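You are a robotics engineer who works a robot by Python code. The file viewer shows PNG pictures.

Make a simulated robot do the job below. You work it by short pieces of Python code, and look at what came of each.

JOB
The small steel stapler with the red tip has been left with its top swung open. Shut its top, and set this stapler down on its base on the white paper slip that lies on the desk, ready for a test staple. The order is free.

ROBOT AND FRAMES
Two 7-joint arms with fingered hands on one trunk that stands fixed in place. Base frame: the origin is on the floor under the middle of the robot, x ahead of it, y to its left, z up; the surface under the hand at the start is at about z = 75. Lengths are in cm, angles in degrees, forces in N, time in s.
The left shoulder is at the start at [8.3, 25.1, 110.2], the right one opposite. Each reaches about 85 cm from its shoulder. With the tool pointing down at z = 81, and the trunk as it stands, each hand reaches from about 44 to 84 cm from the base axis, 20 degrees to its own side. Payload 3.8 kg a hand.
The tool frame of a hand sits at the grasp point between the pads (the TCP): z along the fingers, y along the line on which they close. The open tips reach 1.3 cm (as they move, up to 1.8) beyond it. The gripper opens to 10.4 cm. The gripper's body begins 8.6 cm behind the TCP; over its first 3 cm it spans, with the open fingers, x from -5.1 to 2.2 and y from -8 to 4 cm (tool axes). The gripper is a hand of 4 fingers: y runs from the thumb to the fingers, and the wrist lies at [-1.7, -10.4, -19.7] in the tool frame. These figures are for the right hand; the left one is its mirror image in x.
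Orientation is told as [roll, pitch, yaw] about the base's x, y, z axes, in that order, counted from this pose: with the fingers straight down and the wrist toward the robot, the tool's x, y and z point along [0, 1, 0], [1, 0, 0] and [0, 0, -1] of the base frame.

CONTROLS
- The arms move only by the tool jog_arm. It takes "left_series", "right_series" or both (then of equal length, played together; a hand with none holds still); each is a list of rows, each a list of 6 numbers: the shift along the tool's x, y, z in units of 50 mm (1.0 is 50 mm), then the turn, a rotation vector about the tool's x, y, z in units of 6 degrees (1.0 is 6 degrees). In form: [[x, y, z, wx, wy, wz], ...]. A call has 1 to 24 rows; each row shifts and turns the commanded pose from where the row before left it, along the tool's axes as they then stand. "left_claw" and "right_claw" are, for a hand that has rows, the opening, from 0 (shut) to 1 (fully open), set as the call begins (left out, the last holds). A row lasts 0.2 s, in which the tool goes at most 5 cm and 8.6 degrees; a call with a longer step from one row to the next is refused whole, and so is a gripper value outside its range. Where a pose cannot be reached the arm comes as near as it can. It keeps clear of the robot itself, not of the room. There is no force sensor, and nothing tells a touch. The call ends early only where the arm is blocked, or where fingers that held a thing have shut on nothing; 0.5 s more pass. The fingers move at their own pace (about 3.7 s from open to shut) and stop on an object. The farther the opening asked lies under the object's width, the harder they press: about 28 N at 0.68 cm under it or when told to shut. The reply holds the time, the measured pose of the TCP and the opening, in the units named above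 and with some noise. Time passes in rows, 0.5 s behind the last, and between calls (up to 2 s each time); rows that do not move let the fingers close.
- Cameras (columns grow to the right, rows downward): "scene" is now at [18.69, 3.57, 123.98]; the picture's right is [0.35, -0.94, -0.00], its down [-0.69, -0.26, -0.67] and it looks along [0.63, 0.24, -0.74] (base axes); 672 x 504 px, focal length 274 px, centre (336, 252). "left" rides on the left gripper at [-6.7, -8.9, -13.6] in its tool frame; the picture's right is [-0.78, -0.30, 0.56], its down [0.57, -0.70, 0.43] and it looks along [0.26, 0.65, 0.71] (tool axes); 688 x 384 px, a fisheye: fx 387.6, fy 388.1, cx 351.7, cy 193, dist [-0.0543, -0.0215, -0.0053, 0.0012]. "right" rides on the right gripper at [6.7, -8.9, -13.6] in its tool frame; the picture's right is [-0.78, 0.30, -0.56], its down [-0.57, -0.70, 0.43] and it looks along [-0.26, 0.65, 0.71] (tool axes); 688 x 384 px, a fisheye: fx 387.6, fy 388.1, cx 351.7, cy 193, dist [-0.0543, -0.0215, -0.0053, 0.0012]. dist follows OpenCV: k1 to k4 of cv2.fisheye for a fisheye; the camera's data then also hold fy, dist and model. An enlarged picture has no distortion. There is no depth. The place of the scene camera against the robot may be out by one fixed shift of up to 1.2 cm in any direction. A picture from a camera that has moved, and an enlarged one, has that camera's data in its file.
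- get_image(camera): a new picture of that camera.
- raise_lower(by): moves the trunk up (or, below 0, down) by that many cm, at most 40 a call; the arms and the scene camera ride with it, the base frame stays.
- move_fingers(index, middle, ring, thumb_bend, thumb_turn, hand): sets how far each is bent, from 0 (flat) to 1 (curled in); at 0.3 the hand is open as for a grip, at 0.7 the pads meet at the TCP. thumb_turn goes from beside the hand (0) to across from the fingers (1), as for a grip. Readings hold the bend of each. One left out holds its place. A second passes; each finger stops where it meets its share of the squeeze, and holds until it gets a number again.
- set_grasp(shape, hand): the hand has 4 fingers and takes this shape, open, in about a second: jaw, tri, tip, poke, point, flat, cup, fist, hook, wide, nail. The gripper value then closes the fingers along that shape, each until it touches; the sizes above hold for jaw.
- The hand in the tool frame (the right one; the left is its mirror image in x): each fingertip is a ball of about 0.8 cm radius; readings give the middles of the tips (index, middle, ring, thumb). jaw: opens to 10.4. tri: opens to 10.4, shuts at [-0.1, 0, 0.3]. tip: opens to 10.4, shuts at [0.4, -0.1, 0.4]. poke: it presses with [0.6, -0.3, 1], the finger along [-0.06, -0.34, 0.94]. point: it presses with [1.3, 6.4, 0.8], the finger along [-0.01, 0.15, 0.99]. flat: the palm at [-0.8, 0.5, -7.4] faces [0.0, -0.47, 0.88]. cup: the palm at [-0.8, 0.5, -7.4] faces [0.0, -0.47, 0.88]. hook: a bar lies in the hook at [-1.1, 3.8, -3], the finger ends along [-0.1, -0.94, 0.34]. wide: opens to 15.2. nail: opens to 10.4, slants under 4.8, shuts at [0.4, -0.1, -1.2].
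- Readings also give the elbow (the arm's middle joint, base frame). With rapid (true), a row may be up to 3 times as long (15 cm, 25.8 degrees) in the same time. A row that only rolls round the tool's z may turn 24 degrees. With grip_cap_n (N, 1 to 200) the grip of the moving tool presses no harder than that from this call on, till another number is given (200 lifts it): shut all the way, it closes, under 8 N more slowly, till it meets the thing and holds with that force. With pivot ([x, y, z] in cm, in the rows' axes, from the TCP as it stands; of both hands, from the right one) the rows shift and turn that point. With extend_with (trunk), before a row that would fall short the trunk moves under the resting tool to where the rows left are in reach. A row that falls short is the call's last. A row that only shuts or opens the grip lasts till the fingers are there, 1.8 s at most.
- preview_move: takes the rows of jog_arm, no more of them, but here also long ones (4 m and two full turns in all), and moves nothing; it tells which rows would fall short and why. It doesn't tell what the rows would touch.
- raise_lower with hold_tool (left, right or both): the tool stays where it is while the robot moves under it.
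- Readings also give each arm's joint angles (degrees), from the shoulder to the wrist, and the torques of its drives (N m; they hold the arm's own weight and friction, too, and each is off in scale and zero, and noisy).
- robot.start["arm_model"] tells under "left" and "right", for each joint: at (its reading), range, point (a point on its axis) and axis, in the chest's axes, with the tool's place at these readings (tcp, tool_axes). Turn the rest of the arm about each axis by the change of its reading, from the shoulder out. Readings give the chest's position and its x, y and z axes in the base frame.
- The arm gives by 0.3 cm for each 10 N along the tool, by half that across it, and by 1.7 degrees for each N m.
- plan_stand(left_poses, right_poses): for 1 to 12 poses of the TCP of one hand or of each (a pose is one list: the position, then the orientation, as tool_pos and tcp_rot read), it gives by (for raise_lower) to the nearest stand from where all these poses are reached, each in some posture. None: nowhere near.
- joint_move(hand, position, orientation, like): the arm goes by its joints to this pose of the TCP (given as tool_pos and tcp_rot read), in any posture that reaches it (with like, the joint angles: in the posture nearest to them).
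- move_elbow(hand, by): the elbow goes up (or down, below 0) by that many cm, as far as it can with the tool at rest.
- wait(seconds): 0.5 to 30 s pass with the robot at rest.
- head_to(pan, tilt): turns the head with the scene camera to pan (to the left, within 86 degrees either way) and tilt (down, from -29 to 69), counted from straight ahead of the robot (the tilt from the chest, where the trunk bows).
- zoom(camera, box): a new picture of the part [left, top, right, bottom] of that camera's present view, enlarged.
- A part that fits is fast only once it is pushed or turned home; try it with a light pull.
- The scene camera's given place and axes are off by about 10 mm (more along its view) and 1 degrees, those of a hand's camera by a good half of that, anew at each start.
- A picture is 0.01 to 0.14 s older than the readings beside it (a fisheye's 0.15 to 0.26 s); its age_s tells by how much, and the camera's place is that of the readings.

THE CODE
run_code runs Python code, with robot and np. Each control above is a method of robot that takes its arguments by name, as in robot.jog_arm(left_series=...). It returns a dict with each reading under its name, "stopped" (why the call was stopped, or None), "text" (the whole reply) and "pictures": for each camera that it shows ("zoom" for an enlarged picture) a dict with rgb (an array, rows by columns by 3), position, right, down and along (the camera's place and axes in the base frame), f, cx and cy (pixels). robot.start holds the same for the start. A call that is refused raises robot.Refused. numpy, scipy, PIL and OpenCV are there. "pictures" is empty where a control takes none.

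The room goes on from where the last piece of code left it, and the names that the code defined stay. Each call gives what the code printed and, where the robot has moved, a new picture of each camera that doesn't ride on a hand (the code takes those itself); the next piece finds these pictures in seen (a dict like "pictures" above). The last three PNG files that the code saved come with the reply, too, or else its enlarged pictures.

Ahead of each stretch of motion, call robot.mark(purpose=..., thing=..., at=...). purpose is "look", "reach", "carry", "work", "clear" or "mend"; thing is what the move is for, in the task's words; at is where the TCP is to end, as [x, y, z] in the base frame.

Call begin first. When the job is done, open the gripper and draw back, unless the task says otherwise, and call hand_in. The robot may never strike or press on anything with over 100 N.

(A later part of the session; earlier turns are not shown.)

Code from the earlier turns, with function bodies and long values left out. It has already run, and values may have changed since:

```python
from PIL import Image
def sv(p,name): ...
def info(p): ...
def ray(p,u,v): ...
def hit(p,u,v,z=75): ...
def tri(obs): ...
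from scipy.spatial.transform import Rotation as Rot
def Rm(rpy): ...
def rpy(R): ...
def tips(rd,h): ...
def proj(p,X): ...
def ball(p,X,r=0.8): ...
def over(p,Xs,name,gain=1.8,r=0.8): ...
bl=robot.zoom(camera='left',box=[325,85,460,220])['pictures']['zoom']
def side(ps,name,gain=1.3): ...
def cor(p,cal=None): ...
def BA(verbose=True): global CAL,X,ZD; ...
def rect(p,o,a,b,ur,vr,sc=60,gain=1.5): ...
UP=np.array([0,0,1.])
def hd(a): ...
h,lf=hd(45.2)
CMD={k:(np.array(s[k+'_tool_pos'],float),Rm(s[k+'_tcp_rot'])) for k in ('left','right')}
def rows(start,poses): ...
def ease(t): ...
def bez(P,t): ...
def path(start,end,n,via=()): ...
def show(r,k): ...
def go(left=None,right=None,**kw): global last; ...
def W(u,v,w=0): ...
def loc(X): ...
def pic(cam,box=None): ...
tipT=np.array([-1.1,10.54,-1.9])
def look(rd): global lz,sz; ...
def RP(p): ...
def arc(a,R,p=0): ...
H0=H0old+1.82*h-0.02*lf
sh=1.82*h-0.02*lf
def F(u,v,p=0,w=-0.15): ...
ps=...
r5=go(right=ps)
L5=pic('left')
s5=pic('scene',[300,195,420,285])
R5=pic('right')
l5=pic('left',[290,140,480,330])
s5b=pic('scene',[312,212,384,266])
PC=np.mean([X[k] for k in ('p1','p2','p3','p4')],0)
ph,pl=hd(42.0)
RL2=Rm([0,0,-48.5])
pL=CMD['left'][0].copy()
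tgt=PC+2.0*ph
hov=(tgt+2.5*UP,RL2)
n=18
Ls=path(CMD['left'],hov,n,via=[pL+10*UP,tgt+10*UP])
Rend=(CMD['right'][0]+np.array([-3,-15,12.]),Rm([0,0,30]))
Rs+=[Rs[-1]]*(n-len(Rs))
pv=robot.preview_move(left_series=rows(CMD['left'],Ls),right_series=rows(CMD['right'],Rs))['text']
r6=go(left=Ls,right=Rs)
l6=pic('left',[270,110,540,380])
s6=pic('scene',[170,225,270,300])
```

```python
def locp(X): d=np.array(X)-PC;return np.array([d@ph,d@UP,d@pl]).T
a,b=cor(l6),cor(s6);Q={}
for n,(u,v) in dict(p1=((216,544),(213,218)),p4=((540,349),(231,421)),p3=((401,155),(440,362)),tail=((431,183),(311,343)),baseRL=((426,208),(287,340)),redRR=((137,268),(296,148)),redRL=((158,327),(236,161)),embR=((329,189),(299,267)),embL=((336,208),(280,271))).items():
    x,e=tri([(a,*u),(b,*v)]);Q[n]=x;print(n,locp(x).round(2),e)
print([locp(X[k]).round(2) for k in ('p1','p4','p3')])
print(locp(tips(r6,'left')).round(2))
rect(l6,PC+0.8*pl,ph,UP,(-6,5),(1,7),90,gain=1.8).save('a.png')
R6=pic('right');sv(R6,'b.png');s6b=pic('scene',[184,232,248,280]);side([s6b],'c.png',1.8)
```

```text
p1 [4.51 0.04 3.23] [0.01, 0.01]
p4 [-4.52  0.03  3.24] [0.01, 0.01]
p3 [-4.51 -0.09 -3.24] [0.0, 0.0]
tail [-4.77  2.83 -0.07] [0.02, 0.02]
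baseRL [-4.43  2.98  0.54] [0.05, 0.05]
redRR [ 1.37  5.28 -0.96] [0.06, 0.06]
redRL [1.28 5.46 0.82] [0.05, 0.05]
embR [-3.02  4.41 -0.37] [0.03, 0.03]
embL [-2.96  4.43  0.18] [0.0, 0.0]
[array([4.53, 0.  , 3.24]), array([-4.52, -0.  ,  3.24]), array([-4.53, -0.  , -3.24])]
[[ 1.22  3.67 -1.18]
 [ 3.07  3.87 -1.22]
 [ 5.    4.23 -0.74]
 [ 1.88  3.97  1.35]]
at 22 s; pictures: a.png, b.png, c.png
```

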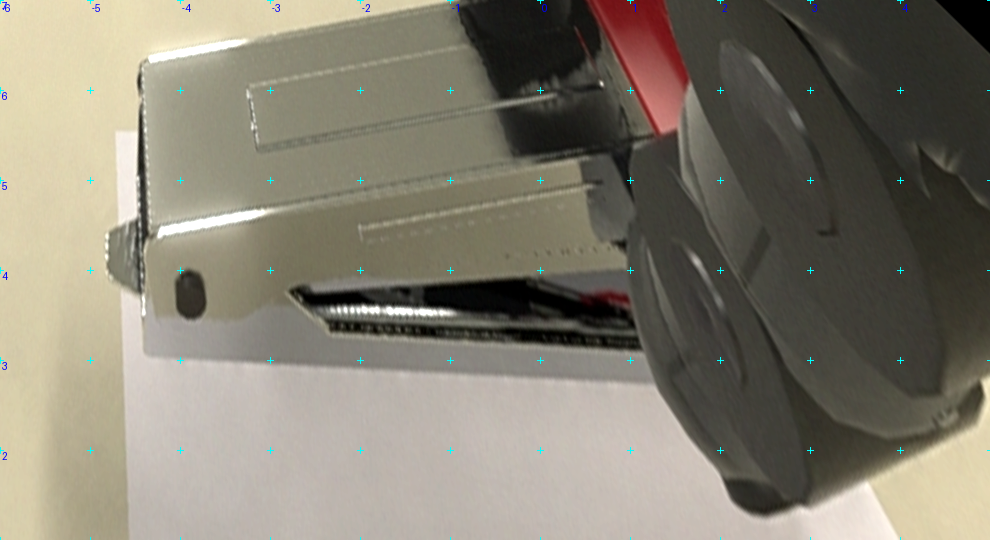

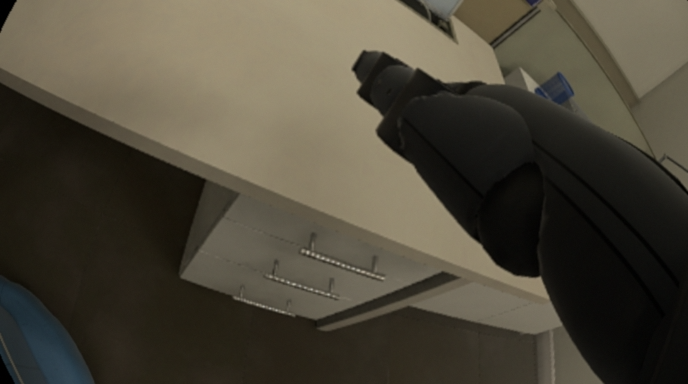

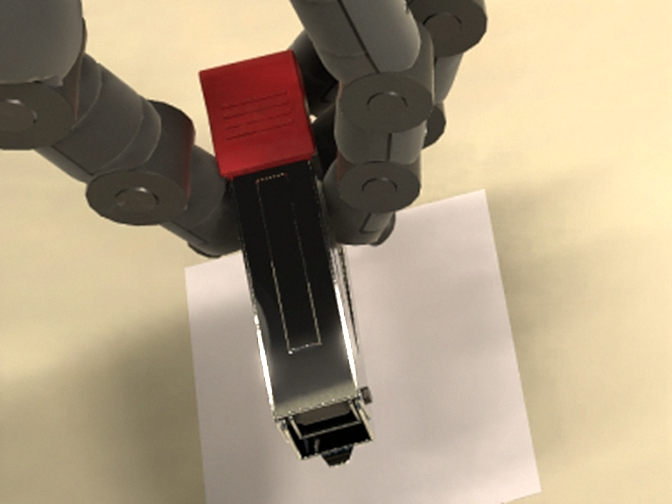

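```python
Rc=Rot.from_rotvec(-2.5*pl-3.0*ph,degrees=True).as_matrix()
print((Rc@ph).round(3),(Rc@pl).round(3))
put=(CMD['left'][0]+0.25*ph+0.05*pl-2.55*UP,Rc@RL2)
robot.mark(purpose='carry',thing='steel stapler with the red tip',at=[float(x) for x in put[0].round(1)])
r7=go(left=path(CMD['left'],put,6));print(locp(tips(r7,'left')).round(2))
l7=pic('left',[270,110,540,380]);side([l7],'a.png',1.4);s7=pic('scene',[170,225,270,300]);side([s7],'b.png',1.5)
rect(l7,PC+0.8*pl,ph,UP,(-6,5),(-1.5,4.5),90,gain=1.8).save('c.png')
```

```text
[0.742 0.669 0.044] [-0.667  0.743 -0.052]
23.2 None left [46.4, 42.85, 76.71] [2.3, -3.1, -48.6] cmd [46.53 42.82 76.63] [  2.5  -3.  -48.6] w 1.08
 tips [[-0.77, 1.2, 0.49], [1.08, 1.22, 0.29], [3.0, 0.72, -0.08], [0.08, -1.29, 0.23]] bend [0.67, 0.67, 0.7, 0.66, 1.0]
 q [1.3, 69.7, 0.9, 103.1, 94.5, -54.8, -46.4] tq [7.53, 13.44, 6.05, 2.2, 0.4, 0.48, 0.14] elbow [9.75, 55.22, 98.96]
[[ 1.41  1.11 -1.06]
 [ 3.25  1.39 -1.08]
 [ 5.16  1.8  -0.58]
 [ 2.27  1.27  1.43]]
at 23 s; pictures: scene, a.png, b.png, c.png
```

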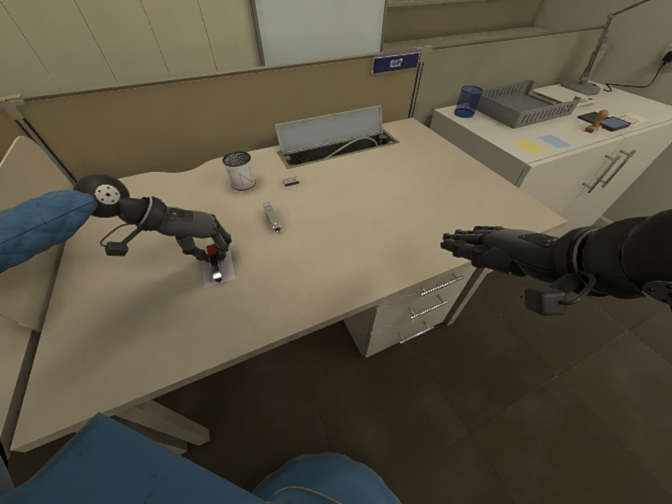

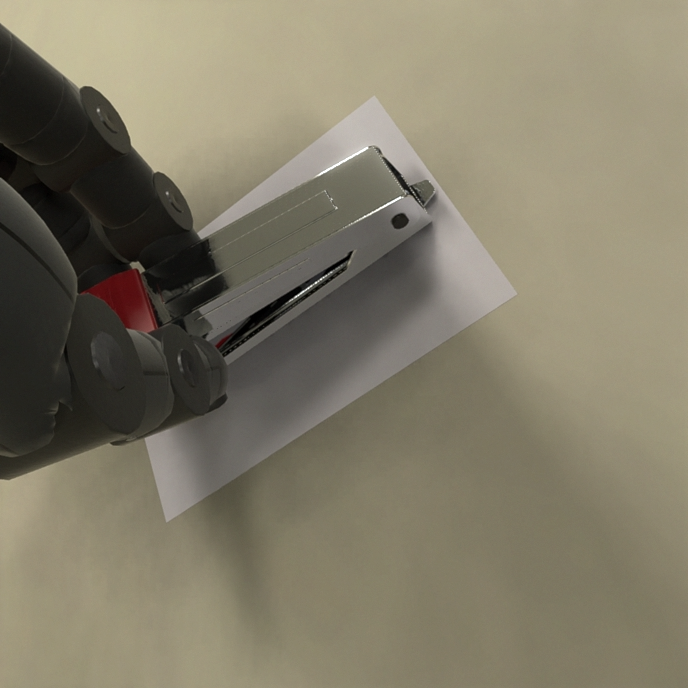

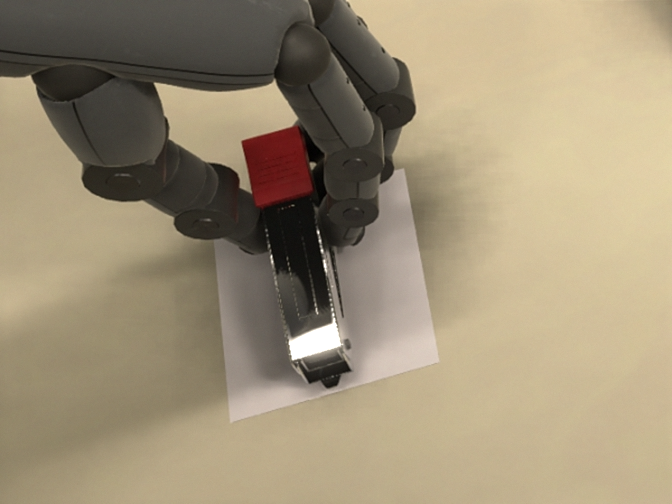

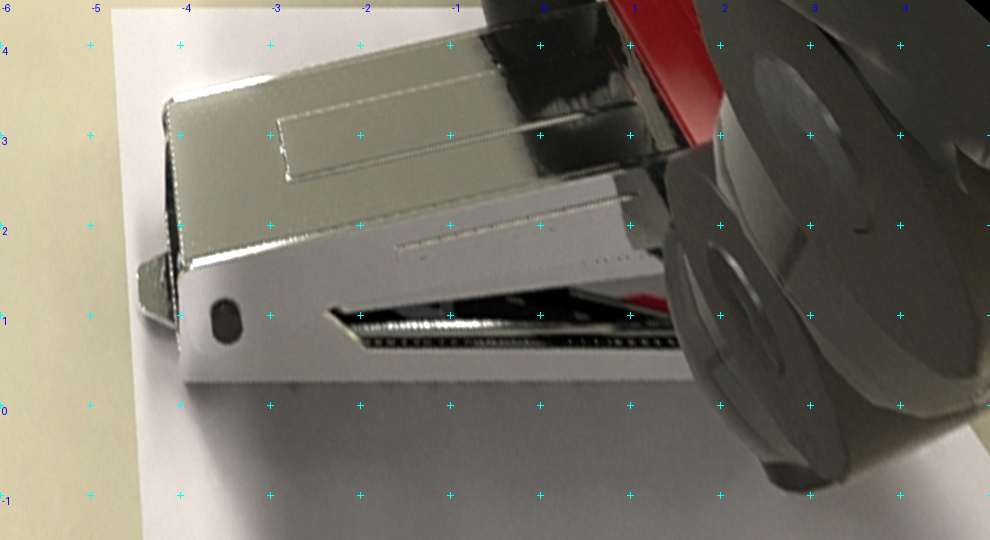

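```python
a,b=cor(l7),cor(s7)
for n,(u,v) in dict(p4=((517,293),(231,421)),p3=((375,95),(439,362)),tail=((433,186),(333,386)),baseRL=((432,222),(309,383)),redRR=((136,269),(314,195)),redRL=((157,328),(256,208))).items():
    x,e=tri([(a,*u),(b,*v)]);print(n,locp(x).round(2),e)
```

```text
p4 [-4.54  0.1   3.2 ] [0.06, 0.06]
p3 [-4.58  0.06 -3.24] [0.04, 0.04]
tail [-4.42  0.17  0.05] [0.02, 0.02]
baseRL [-3.97  0.12  0.77] [0.03, 0.03]
redRR [ 1.58  2.91 -0.78] [0.13, 0.13]
redRL [1.49 3.05 1.02] [0.09, 0.09]
at 23 s; pictures: none, as the robot has not moved
```

```python
p0=CMD['left'][0].copy();end=(p0+13*UP+5*pl+2*ph,RL2)
robot.mark(purpose='clear',thing='steel stapler with the red tip',at=[float(x) for x in end[0].round(1)])
r8=go(left=[CMD['left']],left_claw=0.34)
assert r8['left_gripper_width']>2.8
r9=go(left=path(CMD['left'],end,9,via=[p0+7*UP,p0+10*UP]),left_claw=0.8)
L9=pic('left');sv(L9,'a.png');s9=pic('scene',[176,232,260,295]);side([s9],'b.png',1.5)
c=proj(cor(L9),PC+1.2*UP);print(c)
l9=pic('left',[c[0]-80,max(0,c[1]-80),c[0]+80,min(384,c[1]+80)]);side([l9],'c.png',1.5)
```

```text
24.6 None left [46.4, 42.81, 76.71] [2.5, -3.0, -48.7] cmd [46.53 42.82 76.63] [  2.5  -3.  -48.6] w 3.41
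 tips [[-0.94, 2.46, 0.44], [1.09, 2.52, 0.27], [3.22, 2.52, 0.02], [0.18, -2.6, 0.31]] bend [0.57, 0.57, 0.57, 0.58, 1.0]
 q [1.3, 69.7, 0.9, 103.1, 94.4, -54.8, -46.3] tq [7.42, 12.25, 6.17, 2.23, 0.42, 0.47, 0.1] elbow [9.75, 55.22, 98.96]
27.6 None left [44.59, 47.87, 89.86] [-0.1, 0.1, -48.6] cmd [44.67 47.88 89.63] [  0.    0.  -48.5] w 8.39
 tips [[-1.14, 4.96, 0.43], [1.1, 4.93, 0.45], [3.33, 4.83, 0.07], [-0.07, -5.18, 0.29]] bend [0.38, 0.38, 0.38, 0.38, 0.98]
 q [-3.3, 75.9, 24.9, 101.8, 103.4, -76.2, -42.9] tq [6.98, 13.5, 6.08, 1.32, 0.41, 0.53, 0.13] elbow [9.44, 56.52, 103.2]
[455.3938738  225.97943584]
at 28 s; pictures: scene, a.png, b.png, c.png
```

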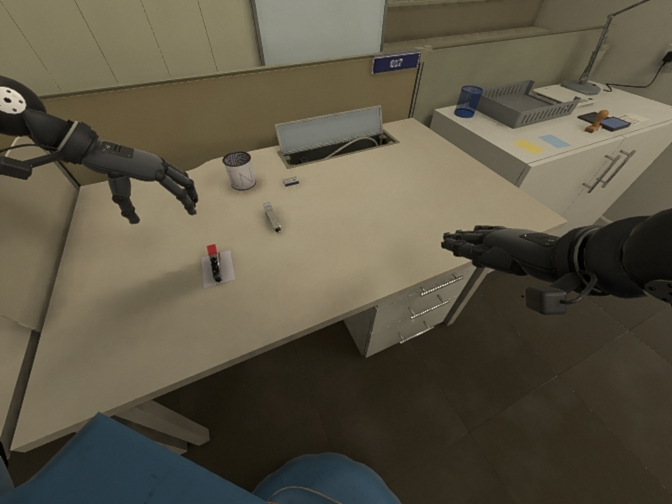

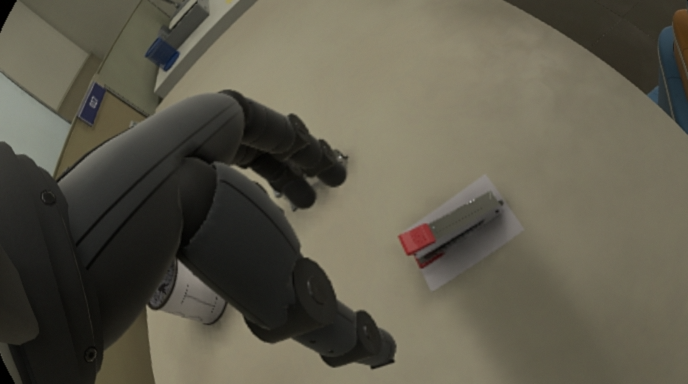

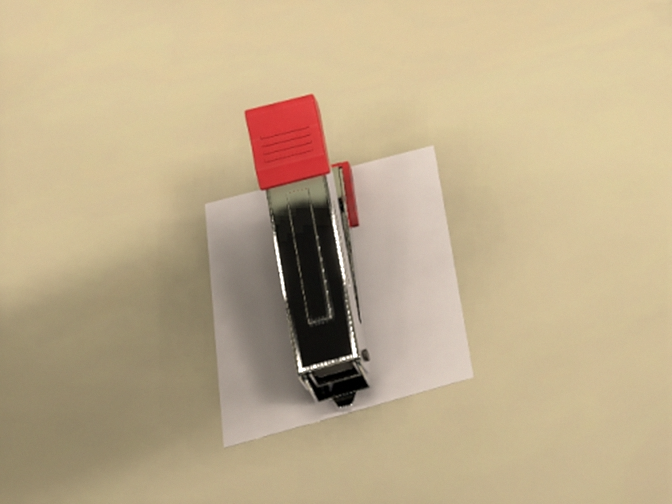

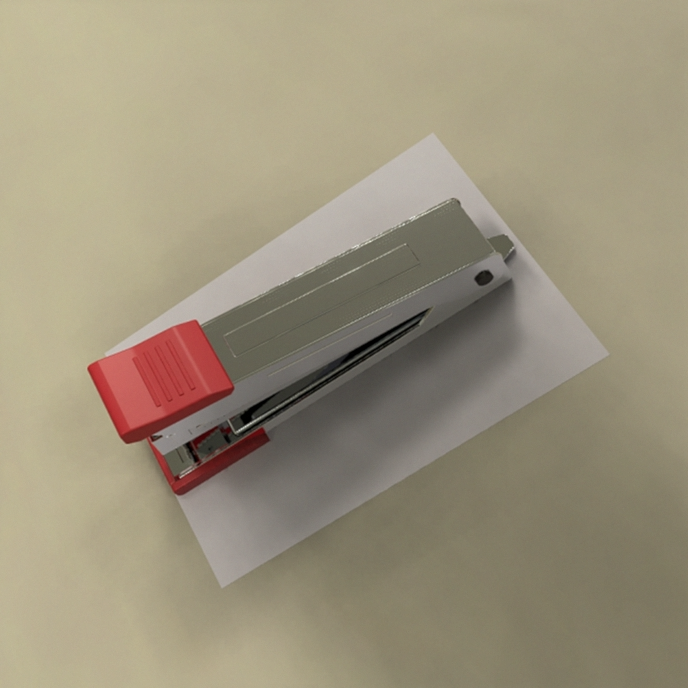

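```python
a,b=cor(l9),cor(s9)
for n,(u,v) in dict(p1=((221,588),(205,204)),p4=((609,354),(224,447)),p3=((433,133),(473,377)),redRR=((197,320),(329,172)),redRL=((233,387),(261,187)),redFR=((88,366),(313,95)),redFL=((123,436),(246,111)),embFR=((226,332),(307,189)),embFL=((235,357),(287,193)),embRR=((411,243),(332,320)),embRL=((420,264),(309,324))).items():
    x,e=tri([(a,*u),(b,*v)]);print(n,locp(x).round(2),e)
print('grey',X['gL'][2]-ZD,X['gR'][2]-ZD)
g1=hit(a,179,495,ZD);g2=hit(a,512,280,ZD);print(locp(g1).round(2),locp(g2).round(2))
g3=hit(a,270,433,ZD);gh=(g3-g2)/np.linalg.norm(g3-g2)
A=rect(l9,g2+0.5*gh,gh,UP,(-2,10),(-1,5),80)
g3=hit(cor(bl),371,499,ZD);g2=hit(cor(bl),593,506,ZD);gh=(g3-g2)/np.linalg.norm(g3-g2)
B=rect(bl,g2+0.5*gh,gh,UP,(-2,10),(-1,5),80)
im=Image.new('RGB',(960,960));im.paste(A,(0,0));im.paste(B,(0,480));im.save('a.png')
f=pic('scene',[180,140,400,305]);sv(f,'b.png')
l9b=pic('left',[390,210,460,280]);side([l9b],'c.png',1.7)
```

```text
p1 [ 4.59 -0.04  3.27] [0.03, 0.03]
p4 [-4.52 -0.02  3.35] [0.0, 0.0]
p3 [-4.59 -0.06 -3.14] [0.01, 0.01]
redRR [ 1.68  2.76 -0.82] [0.0, 0.0]
redRL [1.73 2.81 0.98] [0.01, 0.01]
redFR [ 4.03  3.56 -0.87] [0.02, 0.02]
redFL [4.06 3.56 0.95] [0.01, 0.01]
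embFR [ 1.28  2.74 -0.19] [0.01, 0.01]
embFL [1.4  2.66 0.36] [0.0, 0.0]
embRR [-2.77  1.71 -0.14] [0.02, 0.02]
embRL [-2.68  1.74  0.43] [0.01, 0.01]
grey 3.578701852343187 3.3823033947032712
[4.47 0.   0.96] [-3.96  0.    0.94]
at 28 s; pictures: a.png, b.png, c.png
```

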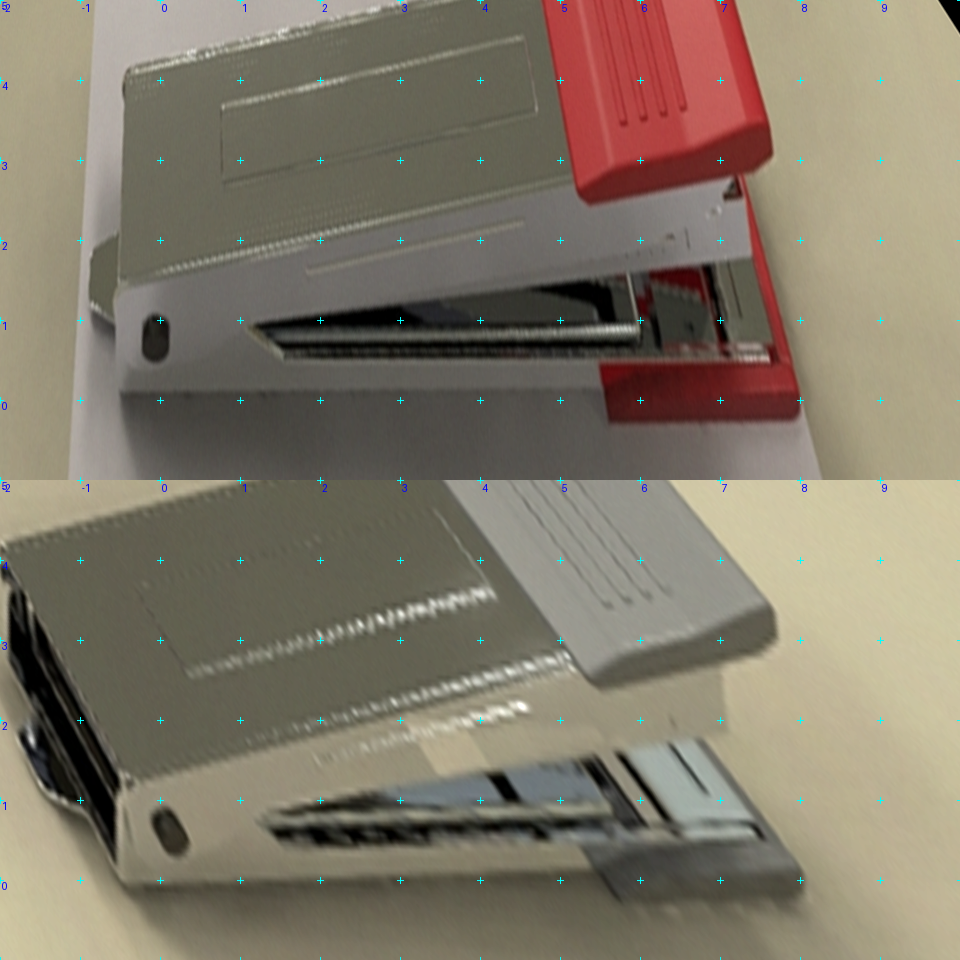

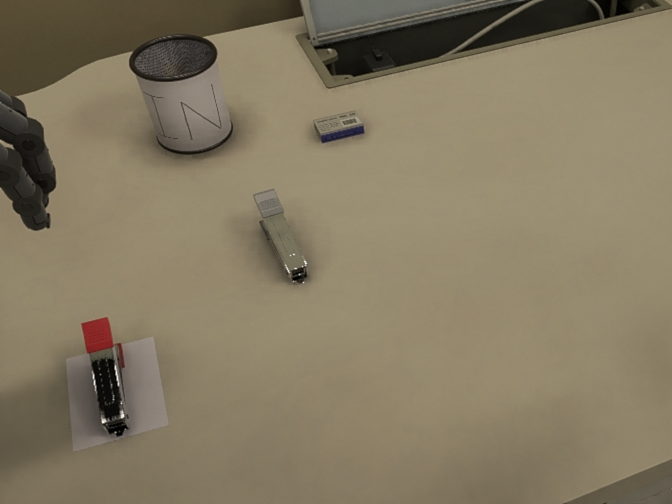

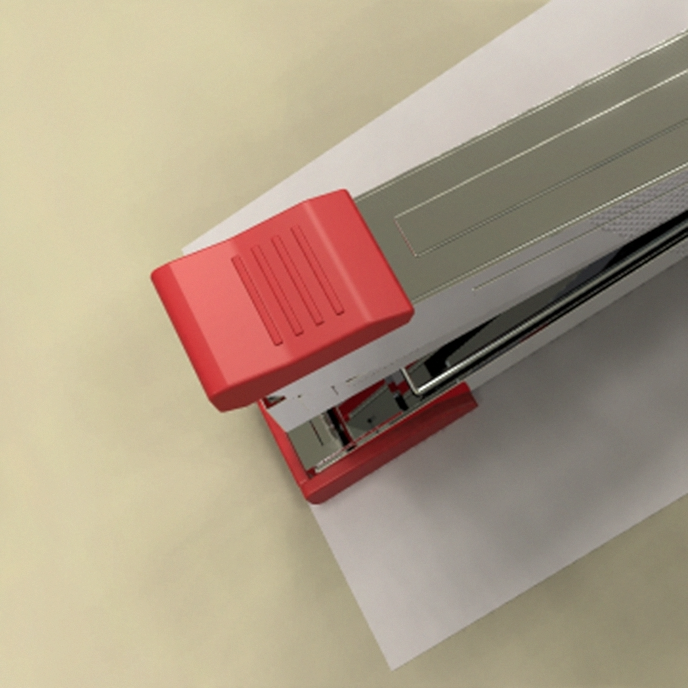

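Request:
hand_in()

```text
Handed in.
```

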